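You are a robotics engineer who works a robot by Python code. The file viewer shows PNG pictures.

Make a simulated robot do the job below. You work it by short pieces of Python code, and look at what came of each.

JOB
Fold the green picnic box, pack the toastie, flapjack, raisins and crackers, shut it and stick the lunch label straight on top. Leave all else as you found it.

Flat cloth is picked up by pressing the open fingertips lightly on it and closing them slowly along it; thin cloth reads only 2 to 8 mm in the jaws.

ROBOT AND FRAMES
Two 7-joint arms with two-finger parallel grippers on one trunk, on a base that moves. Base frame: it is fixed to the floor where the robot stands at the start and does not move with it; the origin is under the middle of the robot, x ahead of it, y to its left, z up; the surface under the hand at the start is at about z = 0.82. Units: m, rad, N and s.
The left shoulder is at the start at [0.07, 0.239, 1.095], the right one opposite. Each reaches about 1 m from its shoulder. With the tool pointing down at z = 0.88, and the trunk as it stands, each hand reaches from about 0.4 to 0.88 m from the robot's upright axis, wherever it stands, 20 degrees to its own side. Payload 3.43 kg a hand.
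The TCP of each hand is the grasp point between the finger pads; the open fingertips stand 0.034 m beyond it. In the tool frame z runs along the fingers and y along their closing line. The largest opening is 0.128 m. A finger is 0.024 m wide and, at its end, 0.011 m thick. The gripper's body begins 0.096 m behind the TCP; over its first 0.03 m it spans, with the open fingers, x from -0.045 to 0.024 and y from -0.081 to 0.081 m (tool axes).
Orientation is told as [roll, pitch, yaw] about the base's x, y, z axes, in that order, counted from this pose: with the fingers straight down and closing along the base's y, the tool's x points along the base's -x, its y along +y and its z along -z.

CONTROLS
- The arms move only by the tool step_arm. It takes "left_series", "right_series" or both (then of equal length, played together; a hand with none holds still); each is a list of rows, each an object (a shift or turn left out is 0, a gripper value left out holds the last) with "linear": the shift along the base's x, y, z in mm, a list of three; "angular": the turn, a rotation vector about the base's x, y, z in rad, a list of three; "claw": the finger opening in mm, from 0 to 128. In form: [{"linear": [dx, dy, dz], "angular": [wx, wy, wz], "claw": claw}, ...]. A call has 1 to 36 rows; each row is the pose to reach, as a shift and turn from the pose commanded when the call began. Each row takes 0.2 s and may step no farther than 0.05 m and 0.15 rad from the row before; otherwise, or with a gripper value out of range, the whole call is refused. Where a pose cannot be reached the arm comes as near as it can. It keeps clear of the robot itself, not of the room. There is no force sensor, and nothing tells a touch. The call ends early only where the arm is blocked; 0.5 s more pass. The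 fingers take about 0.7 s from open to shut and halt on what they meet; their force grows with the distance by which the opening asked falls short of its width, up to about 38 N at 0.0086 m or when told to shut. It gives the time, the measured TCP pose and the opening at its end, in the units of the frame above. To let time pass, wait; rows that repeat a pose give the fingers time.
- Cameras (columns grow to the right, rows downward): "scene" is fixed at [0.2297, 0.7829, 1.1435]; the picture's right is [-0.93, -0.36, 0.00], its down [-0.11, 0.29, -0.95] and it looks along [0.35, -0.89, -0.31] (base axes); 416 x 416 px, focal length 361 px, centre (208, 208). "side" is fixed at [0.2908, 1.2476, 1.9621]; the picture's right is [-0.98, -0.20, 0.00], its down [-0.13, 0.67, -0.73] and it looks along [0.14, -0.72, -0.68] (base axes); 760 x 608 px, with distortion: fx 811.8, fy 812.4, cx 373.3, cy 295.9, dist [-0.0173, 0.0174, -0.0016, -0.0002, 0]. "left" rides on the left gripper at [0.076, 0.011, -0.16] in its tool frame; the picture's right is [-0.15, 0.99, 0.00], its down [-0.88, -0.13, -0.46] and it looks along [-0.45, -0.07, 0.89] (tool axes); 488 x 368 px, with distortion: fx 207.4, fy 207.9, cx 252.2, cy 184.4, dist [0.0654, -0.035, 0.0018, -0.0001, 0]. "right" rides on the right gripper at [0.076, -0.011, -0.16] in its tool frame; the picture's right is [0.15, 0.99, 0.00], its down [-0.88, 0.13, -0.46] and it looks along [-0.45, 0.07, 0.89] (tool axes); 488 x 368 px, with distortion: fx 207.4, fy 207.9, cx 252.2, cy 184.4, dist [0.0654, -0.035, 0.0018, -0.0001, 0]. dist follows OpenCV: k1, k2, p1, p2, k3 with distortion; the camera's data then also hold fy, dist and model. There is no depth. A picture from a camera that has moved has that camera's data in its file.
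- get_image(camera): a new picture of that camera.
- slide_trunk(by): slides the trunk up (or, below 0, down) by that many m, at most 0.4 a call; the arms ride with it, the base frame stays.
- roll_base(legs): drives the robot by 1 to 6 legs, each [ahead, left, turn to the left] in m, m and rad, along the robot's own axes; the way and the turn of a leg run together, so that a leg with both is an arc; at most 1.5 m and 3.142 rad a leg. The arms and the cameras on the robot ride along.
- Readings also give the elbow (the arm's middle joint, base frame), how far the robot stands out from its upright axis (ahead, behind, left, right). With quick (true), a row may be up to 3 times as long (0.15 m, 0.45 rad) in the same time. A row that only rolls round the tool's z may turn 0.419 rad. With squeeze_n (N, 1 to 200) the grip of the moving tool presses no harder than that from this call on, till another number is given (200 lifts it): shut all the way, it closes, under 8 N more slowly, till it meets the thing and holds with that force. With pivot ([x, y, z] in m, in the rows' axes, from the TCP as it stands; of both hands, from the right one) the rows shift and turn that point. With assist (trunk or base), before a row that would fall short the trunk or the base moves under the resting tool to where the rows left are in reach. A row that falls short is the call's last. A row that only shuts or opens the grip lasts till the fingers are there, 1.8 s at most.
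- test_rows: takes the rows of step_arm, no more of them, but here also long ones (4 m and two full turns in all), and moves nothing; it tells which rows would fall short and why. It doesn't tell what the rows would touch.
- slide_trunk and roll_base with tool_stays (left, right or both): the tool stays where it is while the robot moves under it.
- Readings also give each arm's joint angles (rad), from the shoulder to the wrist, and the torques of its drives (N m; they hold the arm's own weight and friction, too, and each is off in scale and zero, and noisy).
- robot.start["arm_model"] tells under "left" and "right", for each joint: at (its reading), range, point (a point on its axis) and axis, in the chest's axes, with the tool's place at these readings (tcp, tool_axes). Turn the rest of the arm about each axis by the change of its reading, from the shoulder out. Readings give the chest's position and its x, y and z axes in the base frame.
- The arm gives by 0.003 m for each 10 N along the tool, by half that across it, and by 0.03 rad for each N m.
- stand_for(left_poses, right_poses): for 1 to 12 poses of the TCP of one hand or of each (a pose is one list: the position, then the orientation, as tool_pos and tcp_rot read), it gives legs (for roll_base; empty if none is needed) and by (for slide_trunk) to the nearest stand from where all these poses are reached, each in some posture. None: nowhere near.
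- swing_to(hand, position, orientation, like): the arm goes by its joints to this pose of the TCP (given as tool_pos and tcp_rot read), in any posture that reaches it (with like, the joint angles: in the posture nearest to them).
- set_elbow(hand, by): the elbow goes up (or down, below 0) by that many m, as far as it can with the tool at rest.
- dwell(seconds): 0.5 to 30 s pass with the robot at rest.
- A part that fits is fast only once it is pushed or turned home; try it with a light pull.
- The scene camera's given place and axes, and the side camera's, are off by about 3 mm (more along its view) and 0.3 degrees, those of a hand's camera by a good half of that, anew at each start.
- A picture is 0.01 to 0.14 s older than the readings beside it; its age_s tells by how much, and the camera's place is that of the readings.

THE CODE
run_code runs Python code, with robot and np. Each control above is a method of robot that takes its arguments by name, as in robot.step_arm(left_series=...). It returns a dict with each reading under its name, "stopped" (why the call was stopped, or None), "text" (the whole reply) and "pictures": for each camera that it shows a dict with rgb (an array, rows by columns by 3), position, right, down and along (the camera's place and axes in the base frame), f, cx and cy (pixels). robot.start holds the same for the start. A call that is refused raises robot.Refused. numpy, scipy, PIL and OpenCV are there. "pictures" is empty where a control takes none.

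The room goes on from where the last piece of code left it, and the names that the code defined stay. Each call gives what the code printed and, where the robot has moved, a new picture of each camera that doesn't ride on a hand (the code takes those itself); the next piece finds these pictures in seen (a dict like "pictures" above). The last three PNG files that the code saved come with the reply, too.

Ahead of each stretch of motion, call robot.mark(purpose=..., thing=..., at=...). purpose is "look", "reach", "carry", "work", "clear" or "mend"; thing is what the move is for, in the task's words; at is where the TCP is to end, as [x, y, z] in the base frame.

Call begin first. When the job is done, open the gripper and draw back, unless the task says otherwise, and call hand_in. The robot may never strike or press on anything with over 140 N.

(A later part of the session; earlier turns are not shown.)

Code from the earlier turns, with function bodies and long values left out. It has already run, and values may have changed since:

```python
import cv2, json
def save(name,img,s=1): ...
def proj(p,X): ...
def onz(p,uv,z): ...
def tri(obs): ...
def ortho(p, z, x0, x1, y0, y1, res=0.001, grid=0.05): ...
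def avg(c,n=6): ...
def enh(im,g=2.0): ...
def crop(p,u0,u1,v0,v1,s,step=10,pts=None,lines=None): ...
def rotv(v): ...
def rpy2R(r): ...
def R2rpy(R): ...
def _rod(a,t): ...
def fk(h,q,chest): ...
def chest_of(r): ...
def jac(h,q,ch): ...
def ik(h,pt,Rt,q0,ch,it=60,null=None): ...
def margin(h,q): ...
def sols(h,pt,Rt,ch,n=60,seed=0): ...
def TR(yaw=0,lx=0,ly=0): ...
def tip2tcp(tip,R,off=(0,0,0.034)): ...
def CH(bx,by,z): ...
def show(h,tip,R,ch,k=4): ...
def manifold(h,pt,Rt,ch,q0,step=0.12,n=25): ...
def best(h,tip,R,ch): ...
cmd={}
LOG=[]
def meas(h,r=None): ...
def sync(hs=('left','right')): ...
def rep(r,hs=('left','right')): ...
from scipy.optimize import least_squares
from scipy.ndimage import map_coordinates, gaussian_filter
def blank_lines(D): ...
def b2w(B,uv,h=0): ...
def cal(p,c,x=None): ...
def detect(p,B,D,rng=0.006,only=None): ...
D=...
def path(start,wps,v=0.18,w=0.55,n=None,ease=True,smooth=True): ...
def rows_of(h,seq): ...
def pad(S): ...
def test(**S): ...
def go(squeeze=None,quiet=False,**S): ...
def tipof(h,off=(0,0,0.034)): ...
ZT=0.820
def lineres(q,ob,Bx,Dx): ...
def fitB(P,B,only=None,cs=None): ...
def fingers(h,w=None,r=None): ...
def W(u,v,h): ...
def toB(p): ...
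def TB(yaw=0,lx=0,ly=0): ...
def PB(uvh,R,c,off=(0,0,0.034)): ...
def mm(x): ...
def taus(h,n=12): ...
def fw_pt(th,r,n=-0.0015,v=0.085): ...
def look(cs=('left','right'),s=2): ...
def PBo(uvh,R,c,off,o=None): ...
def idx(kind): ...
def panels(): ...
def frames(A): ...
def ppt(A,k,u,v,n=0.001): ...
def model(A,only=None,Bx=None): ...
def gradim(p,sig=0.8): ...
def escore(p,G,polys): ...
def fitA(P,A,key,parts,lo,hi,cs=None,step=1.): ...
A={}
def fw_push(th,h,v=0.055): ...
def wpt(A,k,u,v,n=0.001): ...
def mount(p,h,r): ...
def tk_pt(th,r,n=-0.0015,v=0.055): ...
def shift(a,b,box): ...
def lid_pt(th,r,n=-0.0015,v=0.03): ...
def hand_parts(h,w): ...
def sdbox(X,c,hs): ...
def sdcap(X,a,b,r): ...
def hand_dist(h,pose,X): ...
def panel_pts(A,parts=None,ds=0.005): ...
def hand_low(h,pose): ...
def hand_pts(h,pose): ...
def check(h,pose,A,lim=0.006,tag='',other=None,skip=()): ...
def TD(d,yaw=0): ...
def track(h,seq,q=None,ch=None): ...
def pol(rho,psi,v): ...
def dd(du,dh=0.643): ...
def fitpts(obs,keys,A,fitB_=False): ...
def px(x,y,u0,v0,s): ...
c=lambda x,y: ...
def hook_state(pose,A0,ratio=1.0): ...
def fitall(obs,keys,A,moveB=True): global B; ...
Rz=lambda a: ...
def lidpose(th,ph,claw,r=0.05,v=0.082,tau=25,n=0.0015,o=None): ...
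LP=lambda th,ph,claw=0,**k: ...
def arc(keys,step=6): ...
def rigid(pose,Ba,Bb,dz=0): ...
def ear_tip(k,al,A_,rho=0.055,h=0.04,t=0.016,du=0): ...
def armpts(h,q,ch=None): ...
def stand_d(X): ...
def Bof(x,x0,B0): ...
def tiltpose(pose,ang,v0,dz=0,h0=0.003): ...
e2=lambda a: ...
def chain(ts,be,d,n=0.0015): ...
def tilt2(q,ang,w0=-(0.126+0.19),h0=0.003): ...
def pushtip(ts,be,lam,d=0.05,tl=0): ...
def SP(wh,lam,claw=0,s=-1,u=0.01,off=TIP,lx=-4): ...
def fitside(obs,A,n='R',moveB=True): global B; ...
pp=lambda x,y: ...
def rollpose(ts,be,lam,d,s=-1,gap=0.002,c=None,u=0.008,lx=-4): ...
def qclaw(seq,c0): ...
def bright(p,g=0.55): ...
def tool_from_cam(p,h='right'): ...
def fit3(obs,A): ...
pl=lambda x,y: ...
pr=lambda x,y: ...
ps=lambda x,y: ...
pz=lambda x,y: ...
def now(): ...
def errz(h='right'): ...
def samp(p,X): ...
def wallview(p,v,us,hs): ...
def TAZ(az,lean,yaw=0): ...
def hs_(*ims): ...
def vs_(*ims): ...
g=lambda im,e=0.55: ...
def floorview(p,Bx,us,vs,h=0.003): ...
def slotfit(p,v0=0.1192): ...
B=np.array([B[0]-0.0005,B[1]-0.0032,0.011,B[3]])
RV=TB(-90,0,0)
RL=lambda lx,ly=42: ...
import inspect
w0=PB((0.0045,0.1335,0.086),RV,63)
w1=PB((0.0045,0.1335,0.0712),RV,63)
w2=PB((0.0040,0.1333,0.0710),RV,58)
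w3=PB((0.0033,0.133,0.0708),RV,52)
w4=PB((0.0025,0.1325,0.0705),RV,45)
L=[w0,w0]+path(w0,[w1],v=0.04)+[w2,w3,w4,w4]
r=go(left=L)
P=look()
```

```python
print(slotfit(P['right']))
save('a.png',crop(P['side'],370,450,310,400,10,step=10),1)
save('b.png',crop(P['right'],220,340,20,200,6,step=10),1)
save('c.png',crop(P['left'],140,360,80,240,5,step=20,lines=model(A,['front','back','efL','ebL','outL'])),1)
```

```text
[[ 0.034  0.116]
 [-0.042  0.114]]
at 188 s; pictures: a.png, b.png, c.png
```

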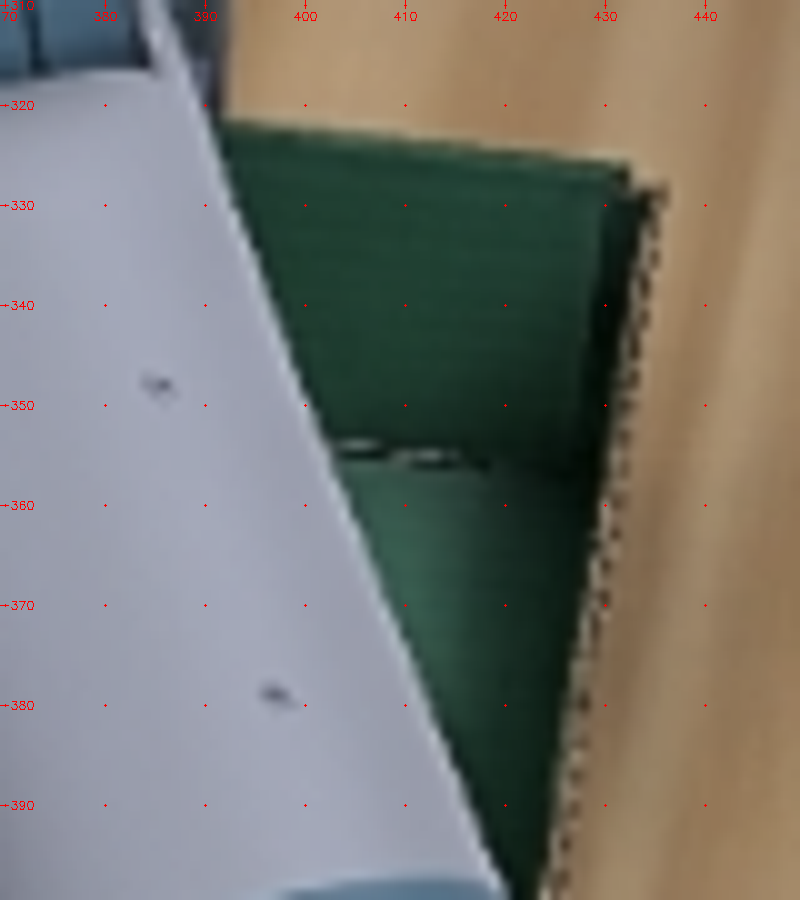

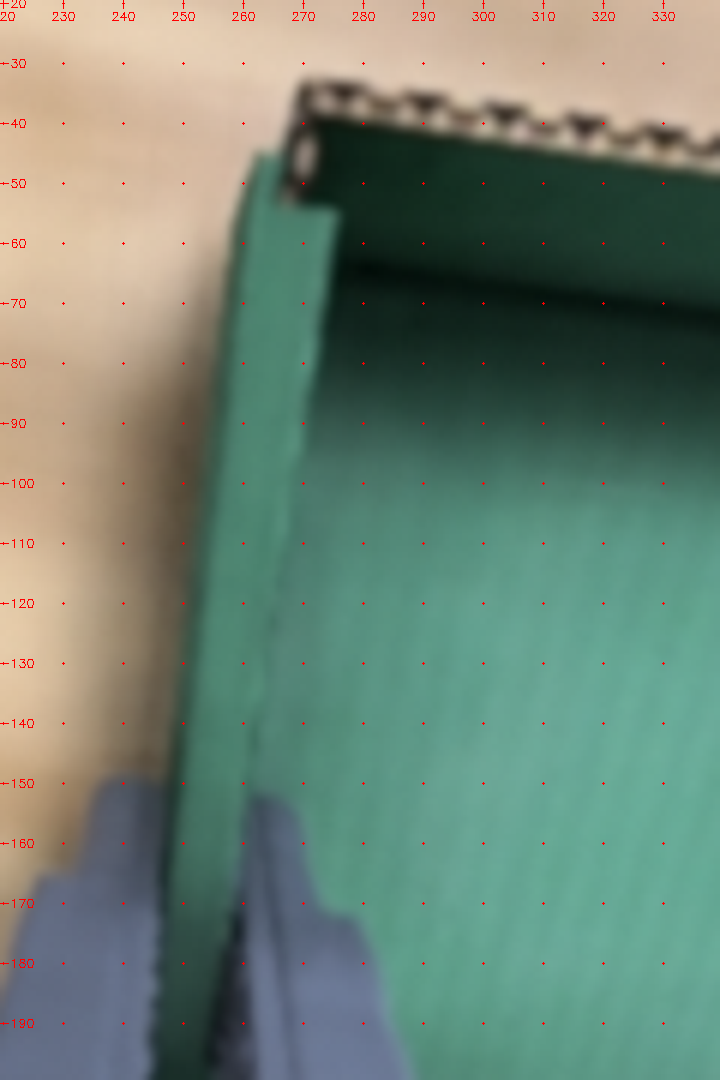

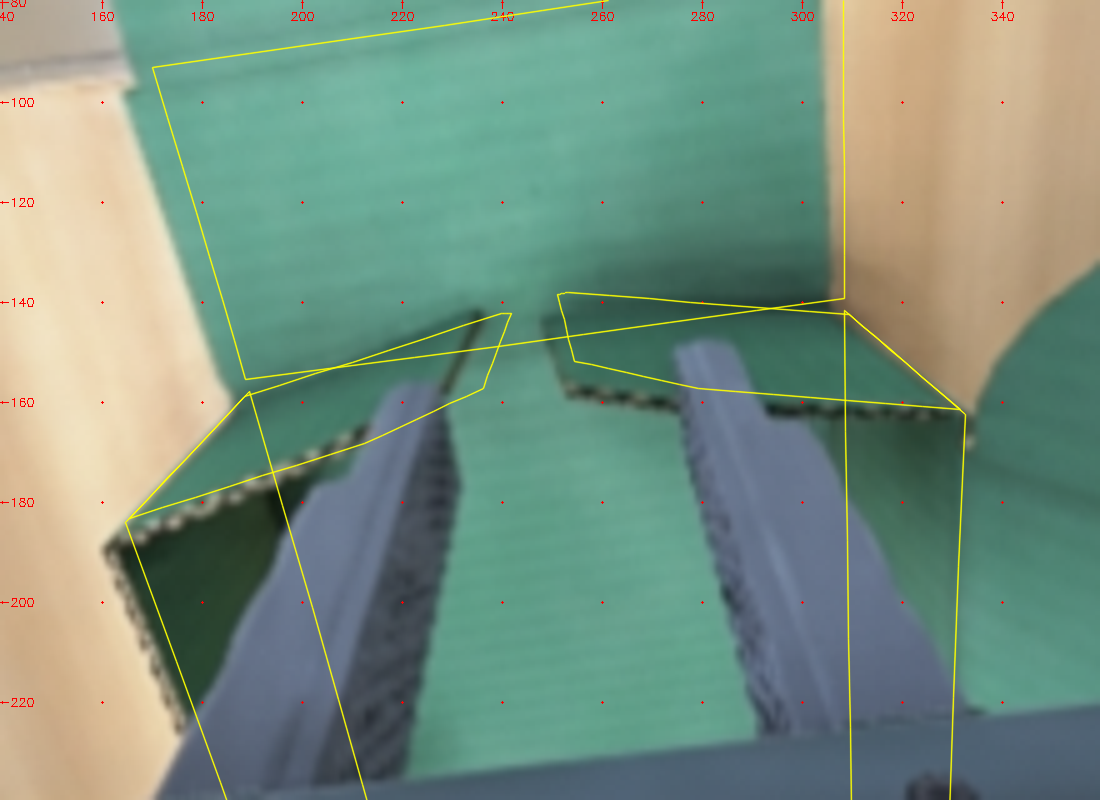

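```python
ims=[]
for nm in ['S9','S10','S11','S12']:
    p_=globals()[nm]
    p_=p_ if 'rgb' in p_ else p_['side']
    ims.append(crop({'rgb':bright(p_['rgb']) if False else p_['rgb']},385,440,315,370,7,step=10))
S13=cal(avg('side',8),'side');R13=cal(avg('right',8),'right');L13=cal(avg('left',8),'left')
ims.append(crop(S13,385,440,315,370,7,step=10))
im=np.hstack(ims).astype(float);im=255*(im/255)**0.6
save('a.png',im.astype(np.uint8),1)
ims=[crop(globals()[nm],230,300,20,200,4.5,step=10) for nm in ['R9','R10','R11','R12','R13']]
save('b.png',np.hstack(ims),1)
for t in LOG[-8:]: print(t[:420].replace('\n',' '));print()
```

```text
clock: 171.3 left_tool_pos: [0.3408, 0.5019, 0.8866] left_tcp_rot: [0.073, -0.732, -1.586] left_opening: 0.0 left_joint angles: [0.058, 1.494, -0.881, 2.094, 1.981, -0.559, -1.559] left_joint torques: [6.06, 24.37, 4.33, 1.86, 0.21, -0.68, -0.19] left_elbow: [0.1128, 0.8173, 1.2776] right_tool_pos: [0.4853, 0.1871, 0.8859] right_tcp_rot: [-0.004, 0.005, 0.005] right_opening: 0.0088 right_joint angles: [0.906, 0.206, 

clock: 176.4 left_tool_pos: [0.5956, 0.5076, 0.882] left_tcp_rot: [-0.003, -0.734, -1.56] left_opening: 0.0 left_joint angles: [0.654, 0.969, -0.873, 1.393, 1.869, -1.229, -1.473] left_joint torques: [20.17, 15.9, 8.09, 0.99, 0.58, -0.52, -0.12] left_elbow: [0.2684, 0.7275, 1.1369] right_tool_pos: [0.4841, 0.1878, 0.8852] right_tcp_rot: [-0.004, 0.005, 0.005] right_opening: 0.0087 right_joint angles: [0.906, 0.204, -

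clock: 179.1 left_tool_pos: [0.5205, 0.4105, 0.8924] left_tcp_rot: [0.205, -0.724, -1.636] left_opening: 0.0 left_joint angles: [0.471, 1.079, -0.899, 1.904, 1.593, -0.833, -1.115] left_joint torques: [16.24, 15.92, 7.6, 2.84, 0.34, -0.23, -0.07] left_elbow: [0.2102, 0.7572, 1.1427] right_tool_pos: [0.4844, 0.1878, 0.8852] right_tcp_rot: [-0.003, 0.006, 0.002] right_opening: 0.0087 right_joint angles: [0.904, 0.204, 

clock: 182.7 left_tool_pos: [0.4728, 0.4455, 0.9446] left_tcp_rot: [0.0, -0.003, -1.558] left_opening: 0.0629 left_joint angles: [0.775, 0.97, -1.037, 2.204, 1.138, -1.688, -0.464] left_joint torques: [18.83, 10.19, 6.36, 2.06, -0.14, -0.81, -0.11] left_elbow: [0.2899, 0.7273, 1.1558] right_tool_pos: [0.4842, 0.1877, 0.8852] right_tcp_rot: [-0.005, 0.004, 0.004] right_opening: 0.0087 right_joint angles: [0.904, 0.204

clock: 184.4 left_tool_pos: [0.4745, 0.4451, 0.9286] left_tcp_rot: [0.005, 0.001, -1.559] left_opening: 0.0445 left_joint angles: [0.754, 0.962, -1.051, 2.183, 1.101, -1.663, -0.476] left_joint torques: [16.0, 9.45, 3.92, 0.8, 0.14, -0.51, -0.07] left_elbow: [0.2877, 0.7271, 1.1494] right_tool_pos: [0.4827, 0.186, 0.8852] right_tcp_rot: [-0.001, 0.001, 0.006] right_opening: 0.0116 right_joint angles: [0.904, 0.206, -

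clock: 185.1 left_tool_pos: [0.4743, 0.4449, 0.9286] left_tcp_rot: [0.0, 0.003, -1.56] left_opening: 0.0445 left_joint angles: [0.756, 0.96, -1.051, 2.182, 1.105, -1.667, -0.476] left_joint torques: [15.44, 9.26, 5.03, 0.94, 0.22, -0.6, -0.12] left_elbow: [0.2887, 0.7252, 1.1491] right_tool_pos: [0.4834, 0.1862, 0.8857] right_tcp_rot: [-0.001, 0.001, 0.008] right_opening: 0.009 right_joint angles: [0.904, 0.208, -1.3

clock: 186.2 left_tool_pos: [0.4755, 0.4432, 0.9434] left_tcp_rot: [-0.004, 0.001, -1.555] left_opening: 0.045 left_joint angles: [0.777, 0.96, -1.04, 2.197, 1.134, -1.693, -0.463] left_joint torques: [19.58, 9.67, 5.88, 0.96, -0.03, -0.68, -0.2] left_elbow: [0.2929, 0.7222, 1.1542] right_tool_pos: [0.485, 0.1882, 0.887] right_tcp_rot: [-0.002, 0.003, 0.012] right_opening: 0.01 right_joint angles: [0.906, 0.206, -1.3

clock: 188.4 left_tool_pos: [0.4781, 0.4448, 0.9319] left_tcp_rot: [0.014, -0.001, -1.554] left_opening: 0.0453 left_joint angles: [0.778, 0.97, -1.07, 2.187, 1.108, -1.651, -0.466] left_joint torques: [10.33, 9.9, 2.46, 1.24, 1.01, -1.01, -0.11] left_elbow: [0.2885, 0.731, 1.1543] right_tool_pos: [0.4845, 0.1879, 0.887] right_tcp_rot: [-0.002, 0.003, 0.012] right_opening: 0.0091 right_joint angles: [0.908, 0.204, -1
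at 188 s; pictures: a.png, b.png
```

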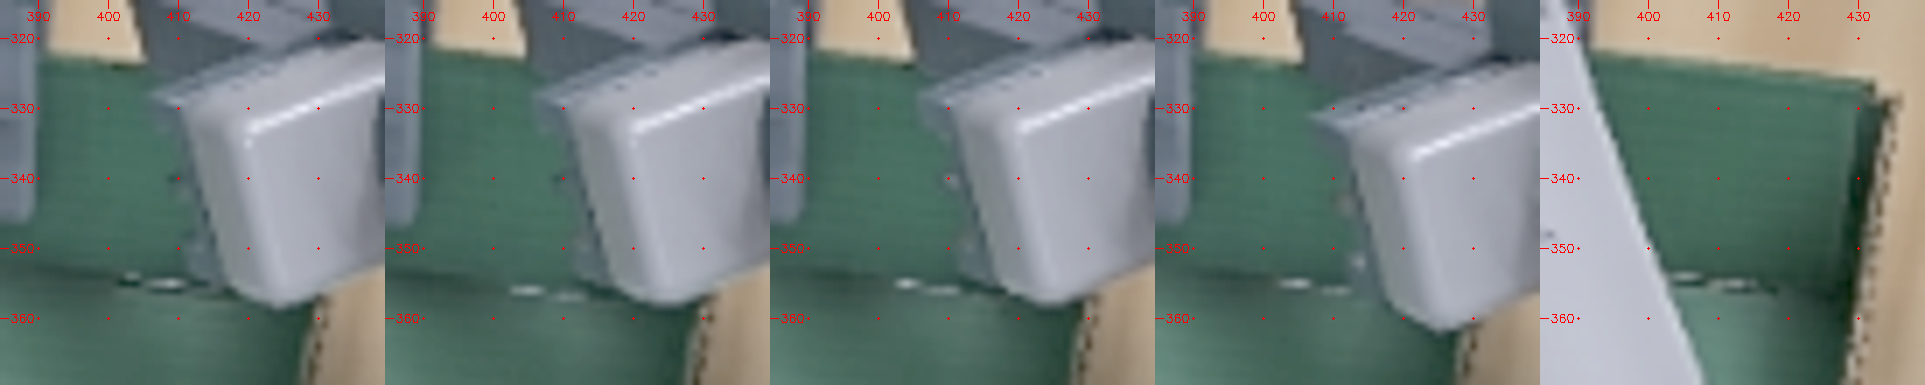

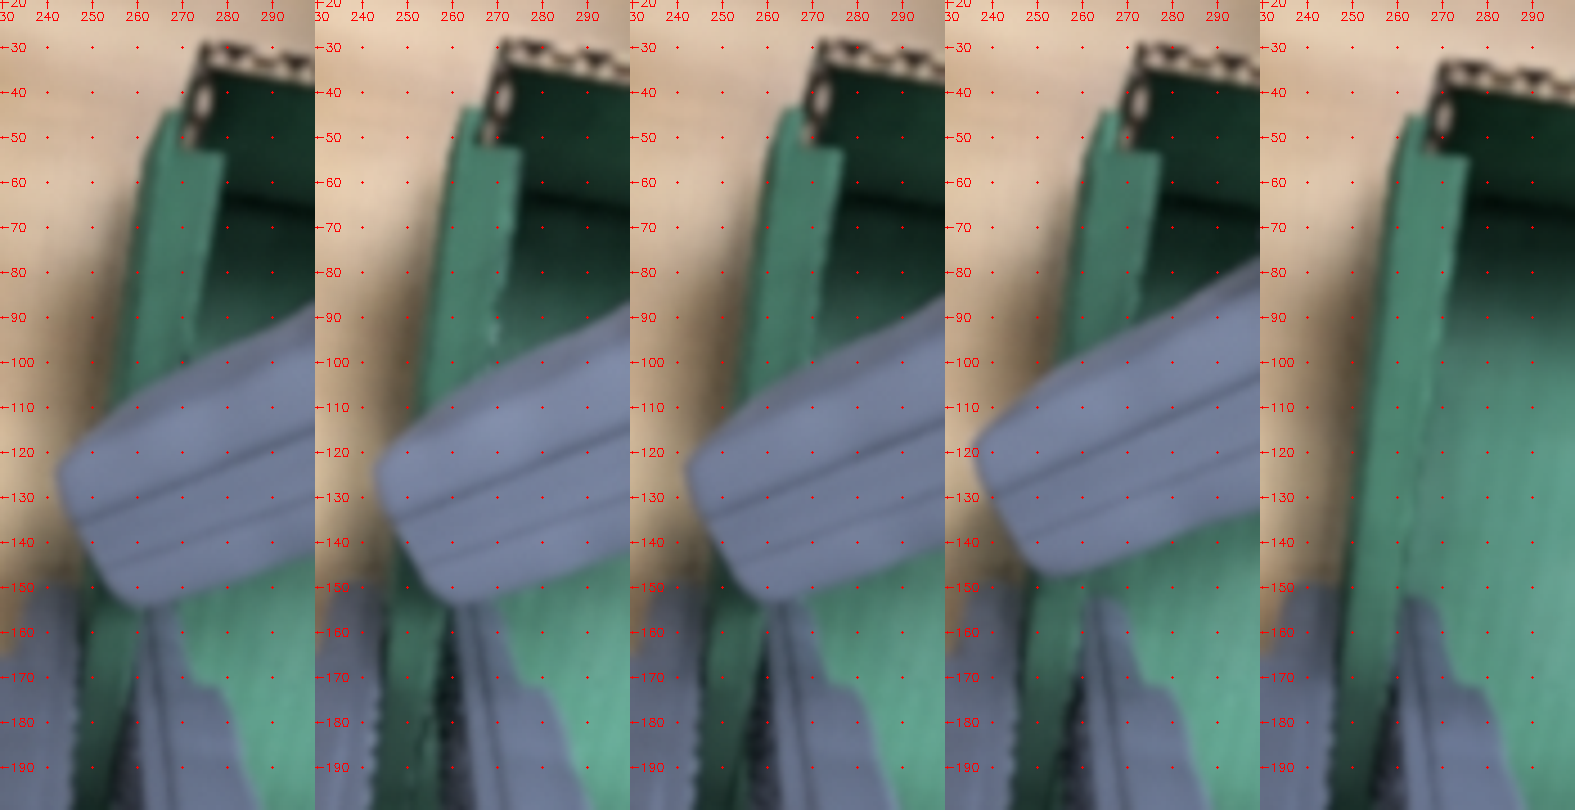

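```python
P={'left':L13,'right':R13,'side':S13}
pl,pr=L13,R13
obs=[(pl,(161.3,188.5),'front',(-D['fw'],D['eh'],0.001)),(pl,(185.3,159),'base',(-D['a'],D['b'],0.001)),(pl,(306.3,139.5),'base',(D['a'],D['b'],0.001)),
     (pl,(333.5,162.5),'back',(.157,D['eh'],0.001)),(pr,(270.7,36),'front',(-D['fw'],-D['eh'],0.001)),
     (pl,(142,8.5),'innL',(-.076,D['it'],0.001)),(pl,(294.5,-2),'innL',(.076,D['it'],0.001))]
Bsv=B.copy();A2=dict(A)
fitall(obs[:5],['front','back'],A2)
print(slotfit(pr))
save('a.png',crop(pl,120,360,0,240,5,step=20,lines=model(A2,['front','back','efL','ebL','outL','innL','base'])),1)
save('b.png',crop(pr,230,488,10,260,4.5,step=20,lines=model(A2,['front','back','efL','ebL','outR','base'])),1)
```

```text
[0.4734, 0.3083, 0.0352, 0.8225] {'front': 85.0, 'back': 82.3} [ 0.3  0.3  1.4  0.1 -1.1  0.7 -0.2 -0.9  0.2 -0.1]
[[ 0.038  0.118]
 [-0.038  0.117]]
at 188 s; pictures: a.png, b.png
```

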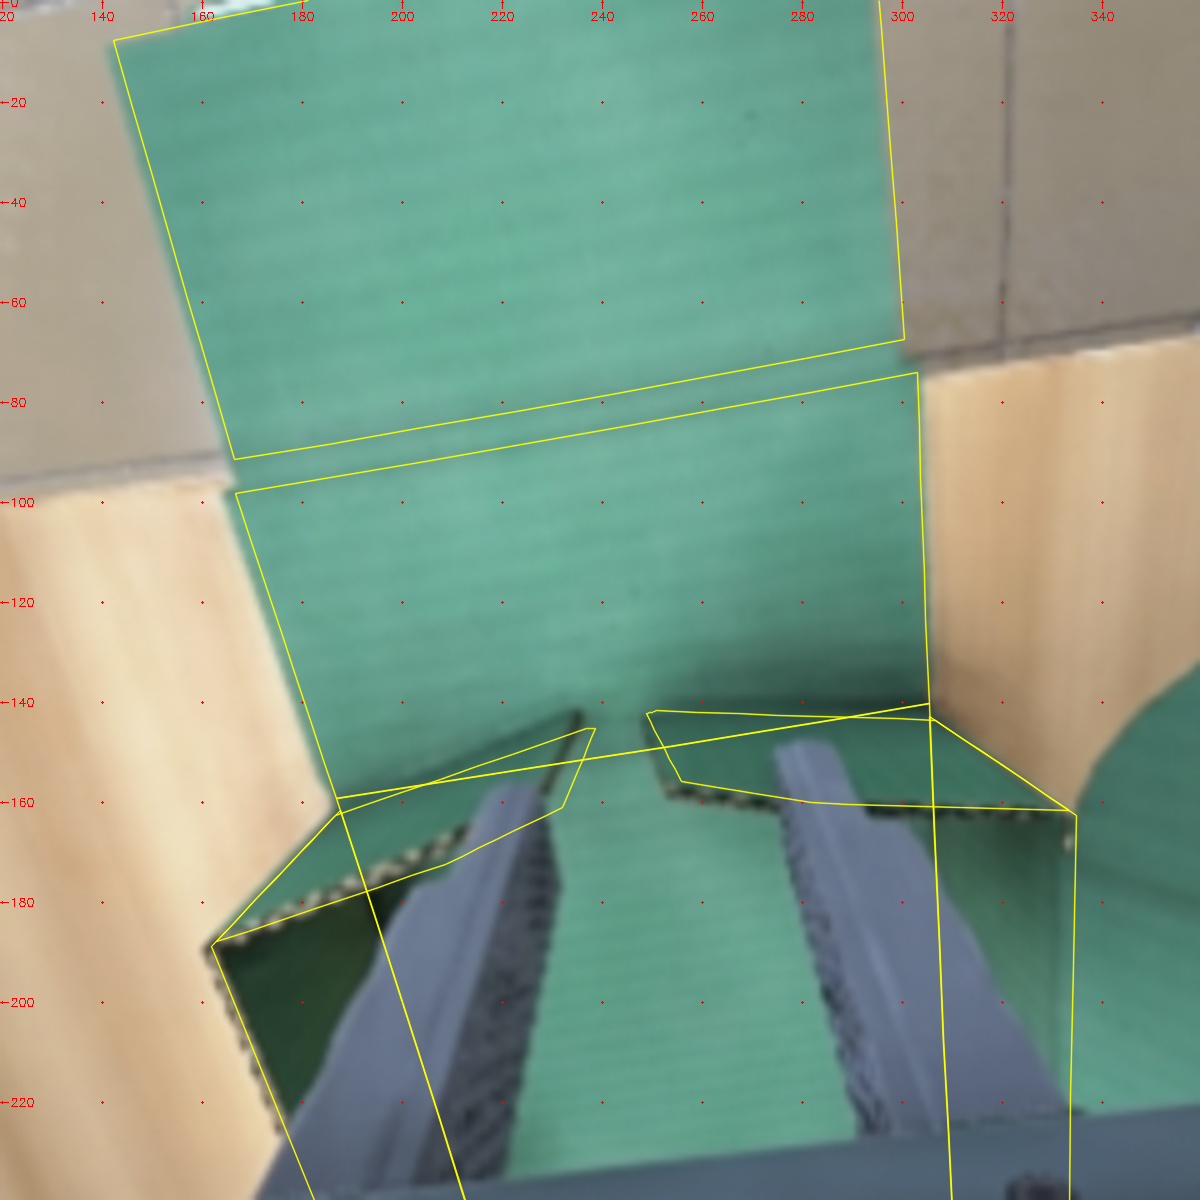

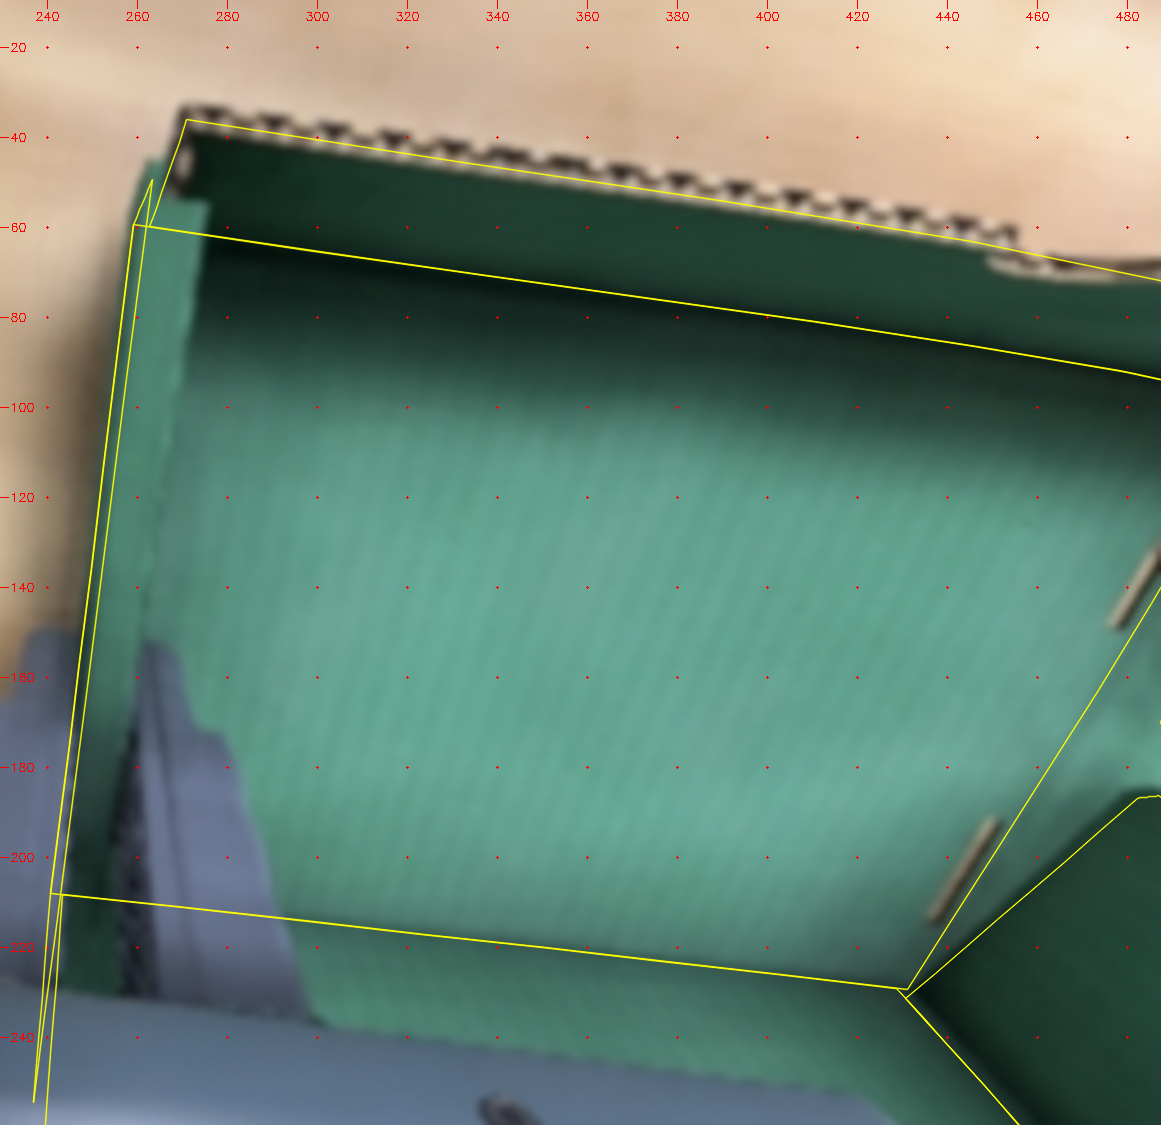

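```python
A.update(front=85.3,back=82.5)
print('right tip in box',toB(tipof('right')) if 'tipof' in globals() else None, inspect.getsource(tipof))
RV=TB(-90,0,0)
rg=SP((-0.0042,0.062),8,15,-1,0.007,lx=0)
r0=[cmd['right'][0],cmd['right'][1],13.5]
Rr=[r0]+[[p,R,13.5] for p,R,c in path(r0,[rg],n=5)]
l0=PB((0.0025,0.1335,0.083),RV,45);l1=PB((0.0025,0.1335,0.083),RV,66)
L=[[cmd['left'][0]+[0,0,0.008],cmd['left'][1],45],l0,l1,l1,PB((0.0025,0.1335,0.079),RV,66),PB((0.0025,0.1335,0.0765),RV,66),PB((0.0025,0.1333,0.0748),RV,61),PB((0.0025,0.133,0.073),RV,56),PB((0.0025,0.1328,0.0715),RV,51),PB((0.0025,0.1325,0.0702),RV,46)]
L.append(L[-1])
print(toB(tip2tcp(cmd['right'][0],cmd['right'][1],(0,0,-0.034))),toB(tip2tcp(rg[0],rg[1],(0,0,-0.034))))
test(left=L,right=Rr)
```

```text
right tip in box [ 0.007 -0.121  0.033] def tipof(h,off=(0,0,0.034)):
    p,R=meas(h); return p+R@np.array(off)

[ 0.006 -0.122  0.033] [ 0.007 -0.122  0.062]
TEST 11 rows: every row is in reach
at 188 s; pictures: scene, side
```

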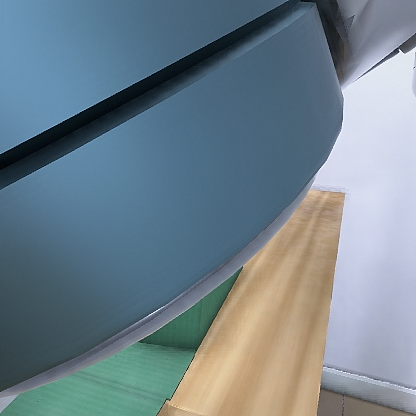

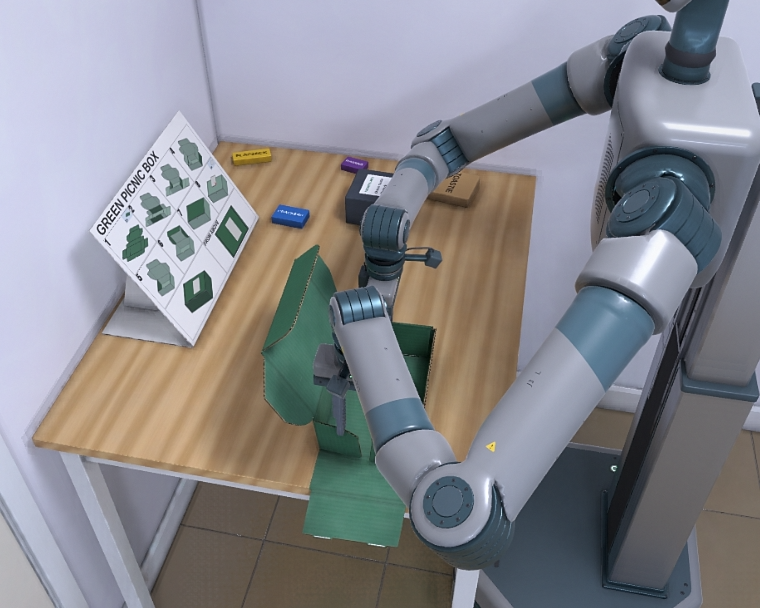

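```python
robot.mark(purpose='mend',thing='front and back walls of the picnic box',at=L[-1][0].tolist())
r=go(left=L,right=Rr)
P=look()
print('tips',toB(tipof('left')),toB(tipof('right')),slotfit(P['right']))
save('b.png',crop(P['left'],140,360,100,240,6,step=10,lines=model(A,['front','back','efL','ebL','base'])),1)
save('c.png',crop(P['side'],370,450,310,400,8,step=10),1)
```

```text
left [0.4707, 0.4404, 0.9297] open 45.8 err mm [-0.5 -0.5  5.5] rot [-0.003 -0.01   0.002] 
    q [ 0.77  0.97 -1.07  2.2   1.1  -1.66 -0.43] elbow [0.29  0.724 1.152] tau [14.6   8.24  4.14  0.97  0.02 -0.27 -0.03]
right [0.4857, 0.1822, 0.9146] open 18.2 err mm [ 0.8  0.1 -1.1] rot [-0.027  0.    -0.   ] 
    q [ 0.9   0.27 -1.29  1.92  0.99 -1.72  1.45] elbow [ 0.425 -0.171  1.079] tau [29.9  -1.78 10.24  7.97 -0.17  1.45  0.37]
  t 190.7 base [0.019, 0.1555, 0.004] chest [0.0232, 0.1533, 1.3329]
tips [0.002 0.132 0.076] [ 0.008 -0.123  0.061] [[ 0.038  0.109]
 [-0.034  0.109]]
at 191 s; pictures: scene, side, a.png, b.png, c.png
```

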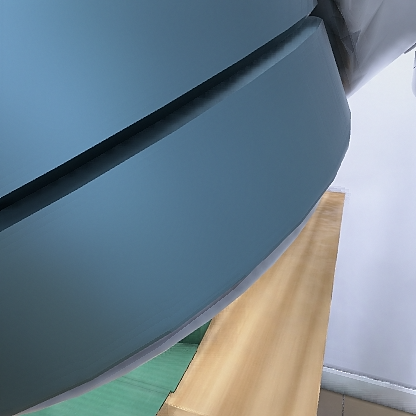

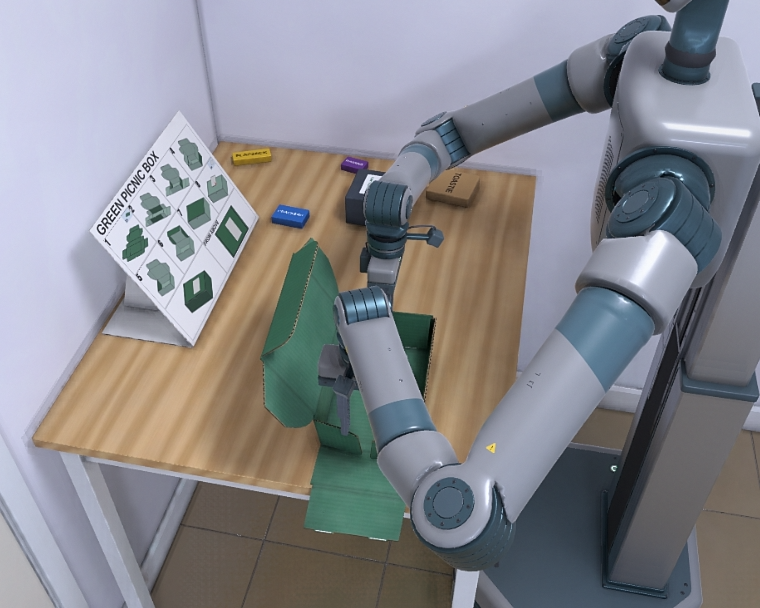

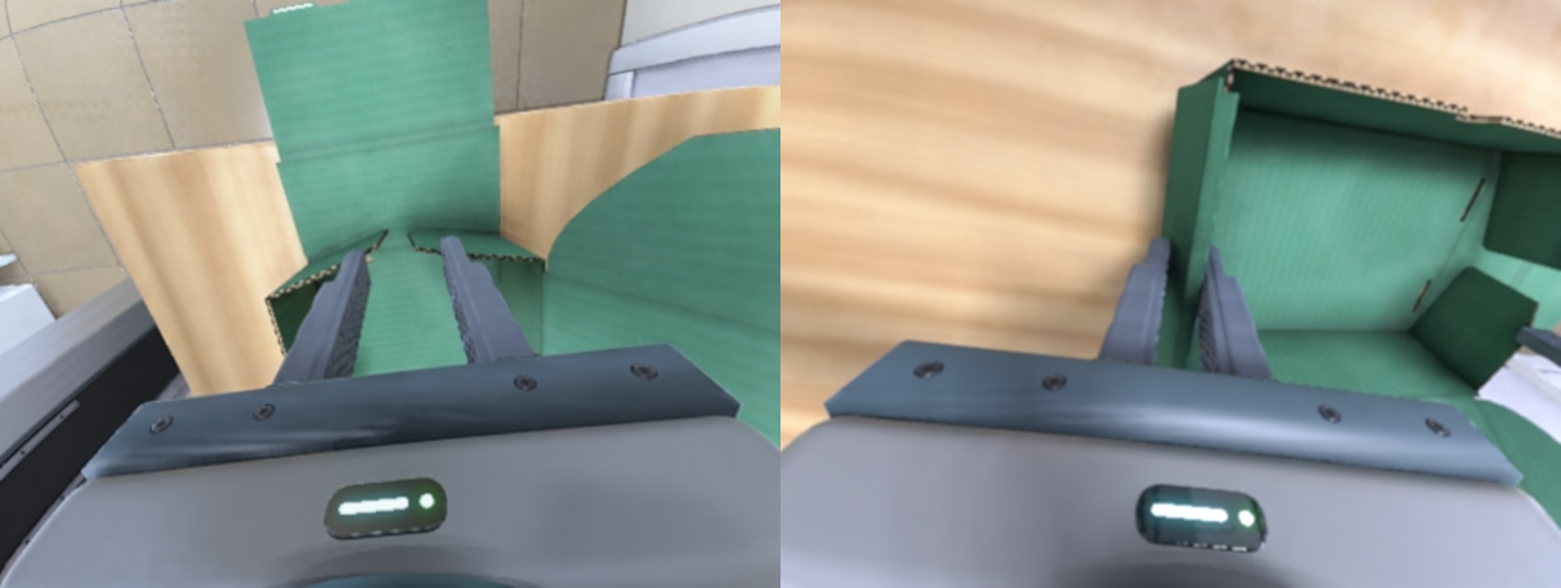

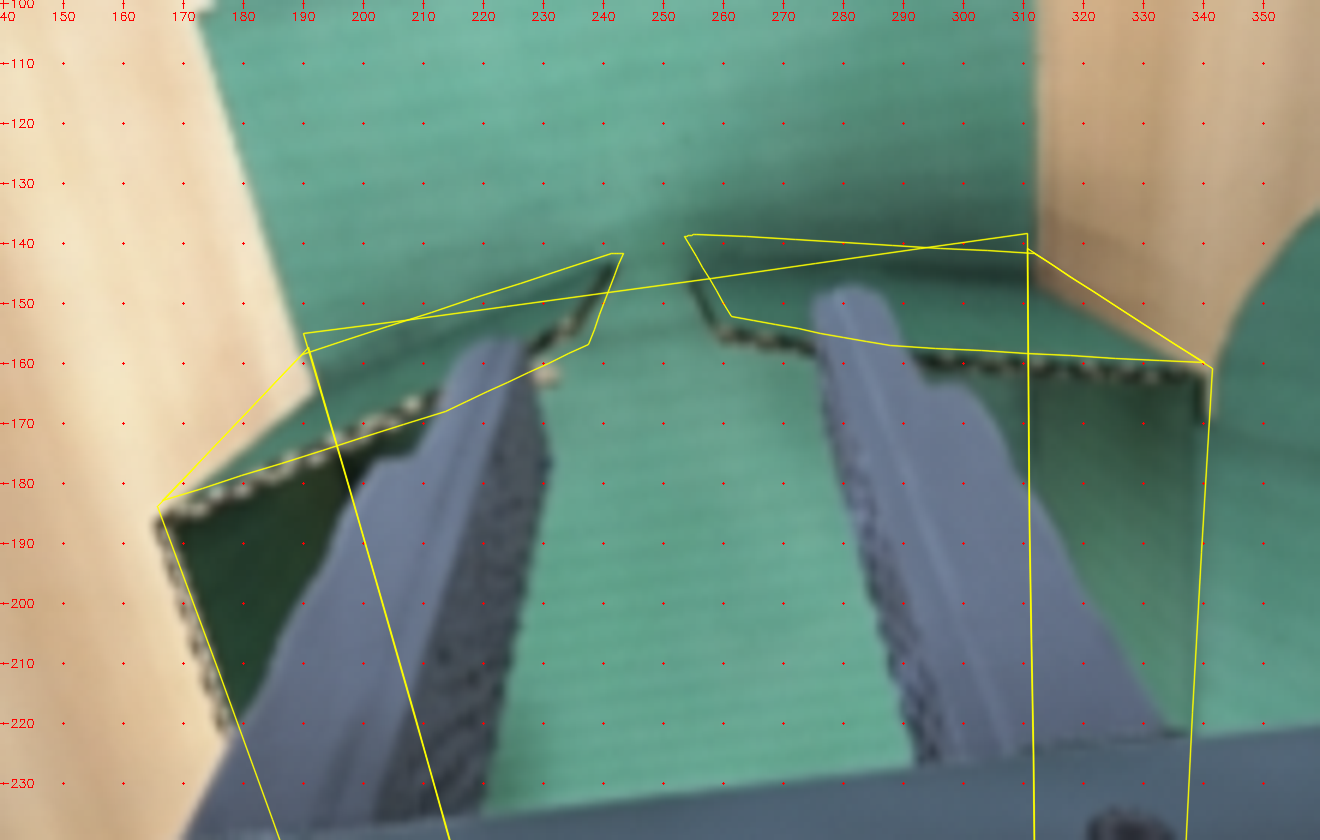

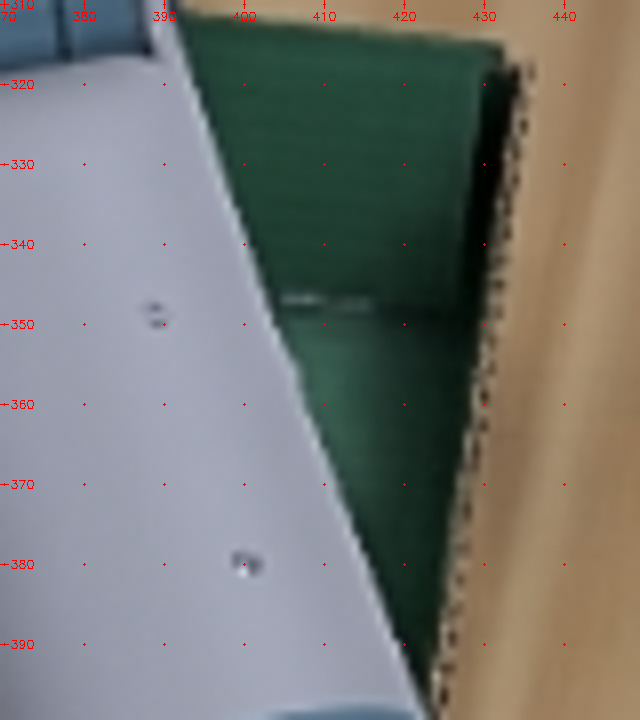

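```python
def fitT(obs,keys,A,tl0=5.,fixtl=False):
    def X_(x,k,q):
        A_={**A,**dict(zip(keys,x[4:]))};X=ppt(A_,k,*q)
        if not k in('outL','rolL','innL'):
            X=rotv([-np.radians(tl0 if fixtl else x[3]),0,0])@(X-[0,D['b'],0])+[0,D['b'],0]
        Y=b2w(np.r_[x[:3],B[3]],X[:2])[0];Y[2]=ZT+X[2];return Y
    f=lambda x:np.concatenate([proj(p,X_(x,k,q))-np.array(uv) for p,uv,k,q in obs]+[[1e-3*(x[3]-tl0)]])
    s=least_squares(f,list(B[:3])+[tl0]+[A[k] for k in keys],x_scale=[1e-3]*3+[.3]*(1+len(keys)))
    print(s.x.round(4).tolist(),s.fun.round(1));return s.x
pl,pr=P['left'],P['right']
save('a.png',crop(pr,230,488,20,280,5,step=10),1)
save('b.png',crop(pl,140,330,0,120,6,step=10),1)
obs=[(pl,(165.7,185.7),'front',(-D['fw'],D['eh'],0.001)),(pl,(191.7,164.7),'outL',(-.083,D['b'],0.001)),(pl,(312.5,146.5),'outL',(.083,D['b'],0.001)),
     (pl,(340,161.5),'back',(.157,D['eh'],0.001)),(pr,(281,39.5),'front',(-D['fw'],-D['eh'],0.001)),(pl,(153.5,14),'innL',(-.0765,D['it'],0.001)),
     (pl,(172.5,101),'outL',(-.083,D['r1'],0.001)),(pl,(312,77.5),'outL',(.083,D['r1'],0.001)),(P['side'],(435,318),'front',(-D['fw'],-D['eh'],0.001))]
xT=fitT(obs,['front','back'],A)
```

```text
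[0.4762, 0.2982, 0.0456, 6.1583, 84.0423, 83.4339] [ 0.3  0.5  0.4 -2.   0.2 -1.5 -0.1 -0.4 -0.1 -0.2 -1.3 -1.2  0.9  1.6  0.1  2.1 -0.2 -0.7  0. ]
at 191 s; pictures: a.png, b.png
```

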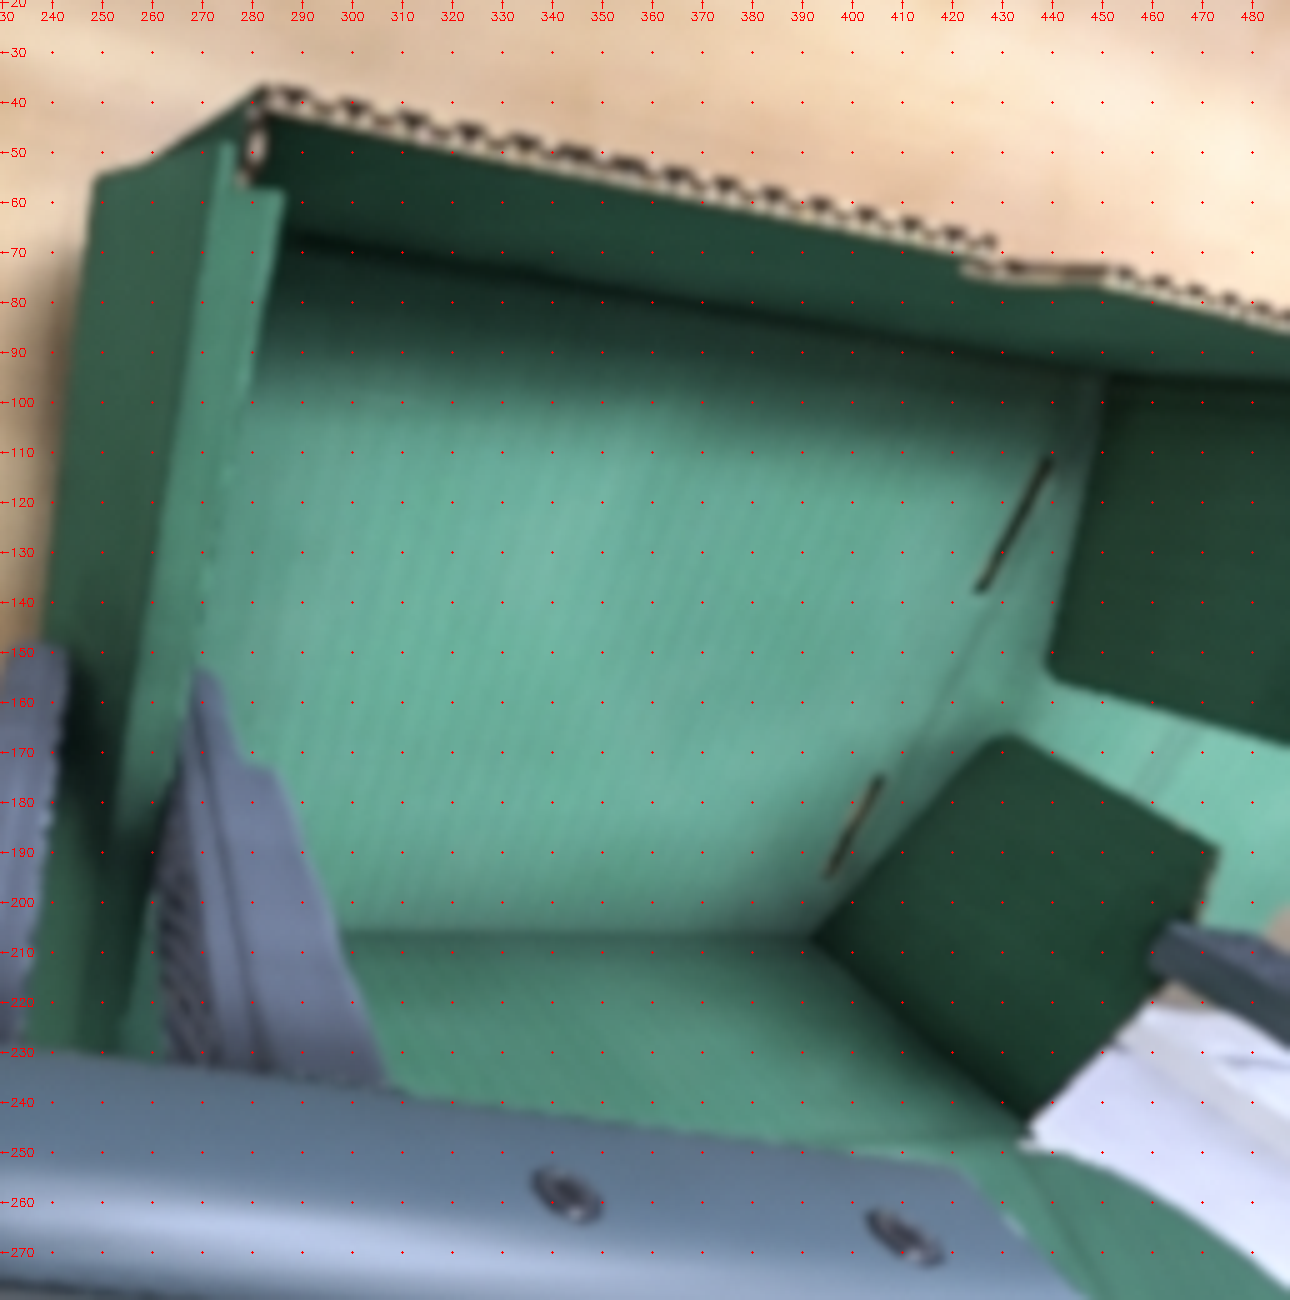

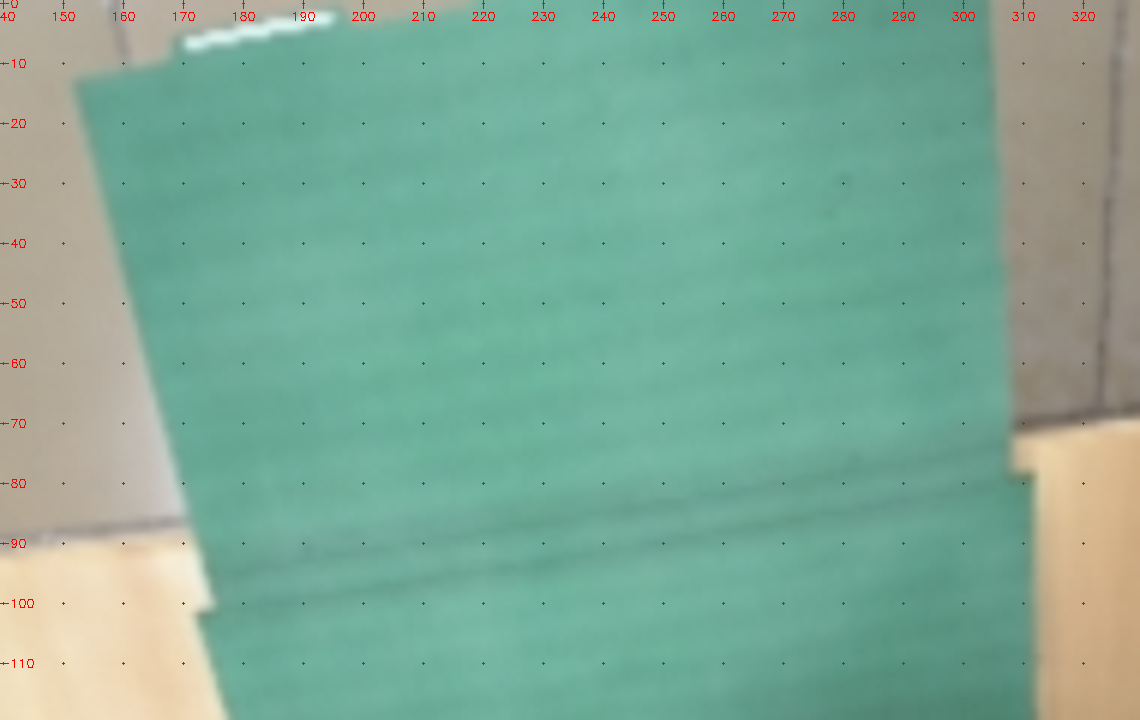

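```python
Bt=np.r_[xT[:3],B[3]];tl=xT[3]
def WT(u,v,h,Bx=Bt,tl=tl):
    X=np.stack(np.broadcast_arrays(u,v,h),-1).astype(float)-[0,D['b'],0]
    X=X@rotv([-np.radians(tl),0,0]).T+[0,D['b'],0]
    return X@Rz(Bx[2]).T+[Bx[0],Bx[1],ZT]
R14=cal(avg('right',10),'right');L14=cal(avg('left',10),'left')
U=np.arange(-0.10,0.10,0.00025);V=np.arange(-0.14,0.15,0.00025)
VV,UU=np.meshgrid(V,U)
im=samp(R14,WT(UU,VV,0.003));im=255*(np.clip(im,0,255)/255.)**0.6
im=im.astype(np.uint8).copy()
for u in (-0.08,0.08): cv2.line(im,(0,int((u+0.1)/0.00025)),(60,int((u+0.1)/0.00025)),(255,255,0),1)
for v in (-0.119,0.119,0.126): cv2.line(im,(int((v+0.14)/0.00025),0),(int((v+0.14)/0.00025),60),(255,255,0),1)
save('a.png',im,1.2)
for v in (-0.08,-0.04,0.0,0.04,0.08):
    pf=samp(R14,WT(U[:,None],np.linspace(v-0.008,v+0.008,15)[None,:],0.003))[...,1].mean(1)
    d=np.gradient(gaussian_filter(pf,2))
    i=np.where((U>-0.09)&(U<-0.07))[0];j=np.where((U>0.07)&(U<0.092))[0]
    print(v,'front edge',U[i[d[i].argmin()]].round(4),'back min',U[j[pf[j].argmin()]].round(4),'back rise',U[j[d[j].argmax()]].round(4))
```

```text
-0.08 front edge -0.0825 back min 0.0843 back rise 0.087
-0.04 front edge -0.0827 back min 0.0918 back rise 0.0808
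0.0 front edge -0.0822 back min 0.0803 back rise 0.088
0.04 front edge -0.0822 back min 0.0805 back rise 0.0885
0.08 front edge -0.0822 back min 0.0808 back rise 0.089
at 191 s; pictures: a.png
```

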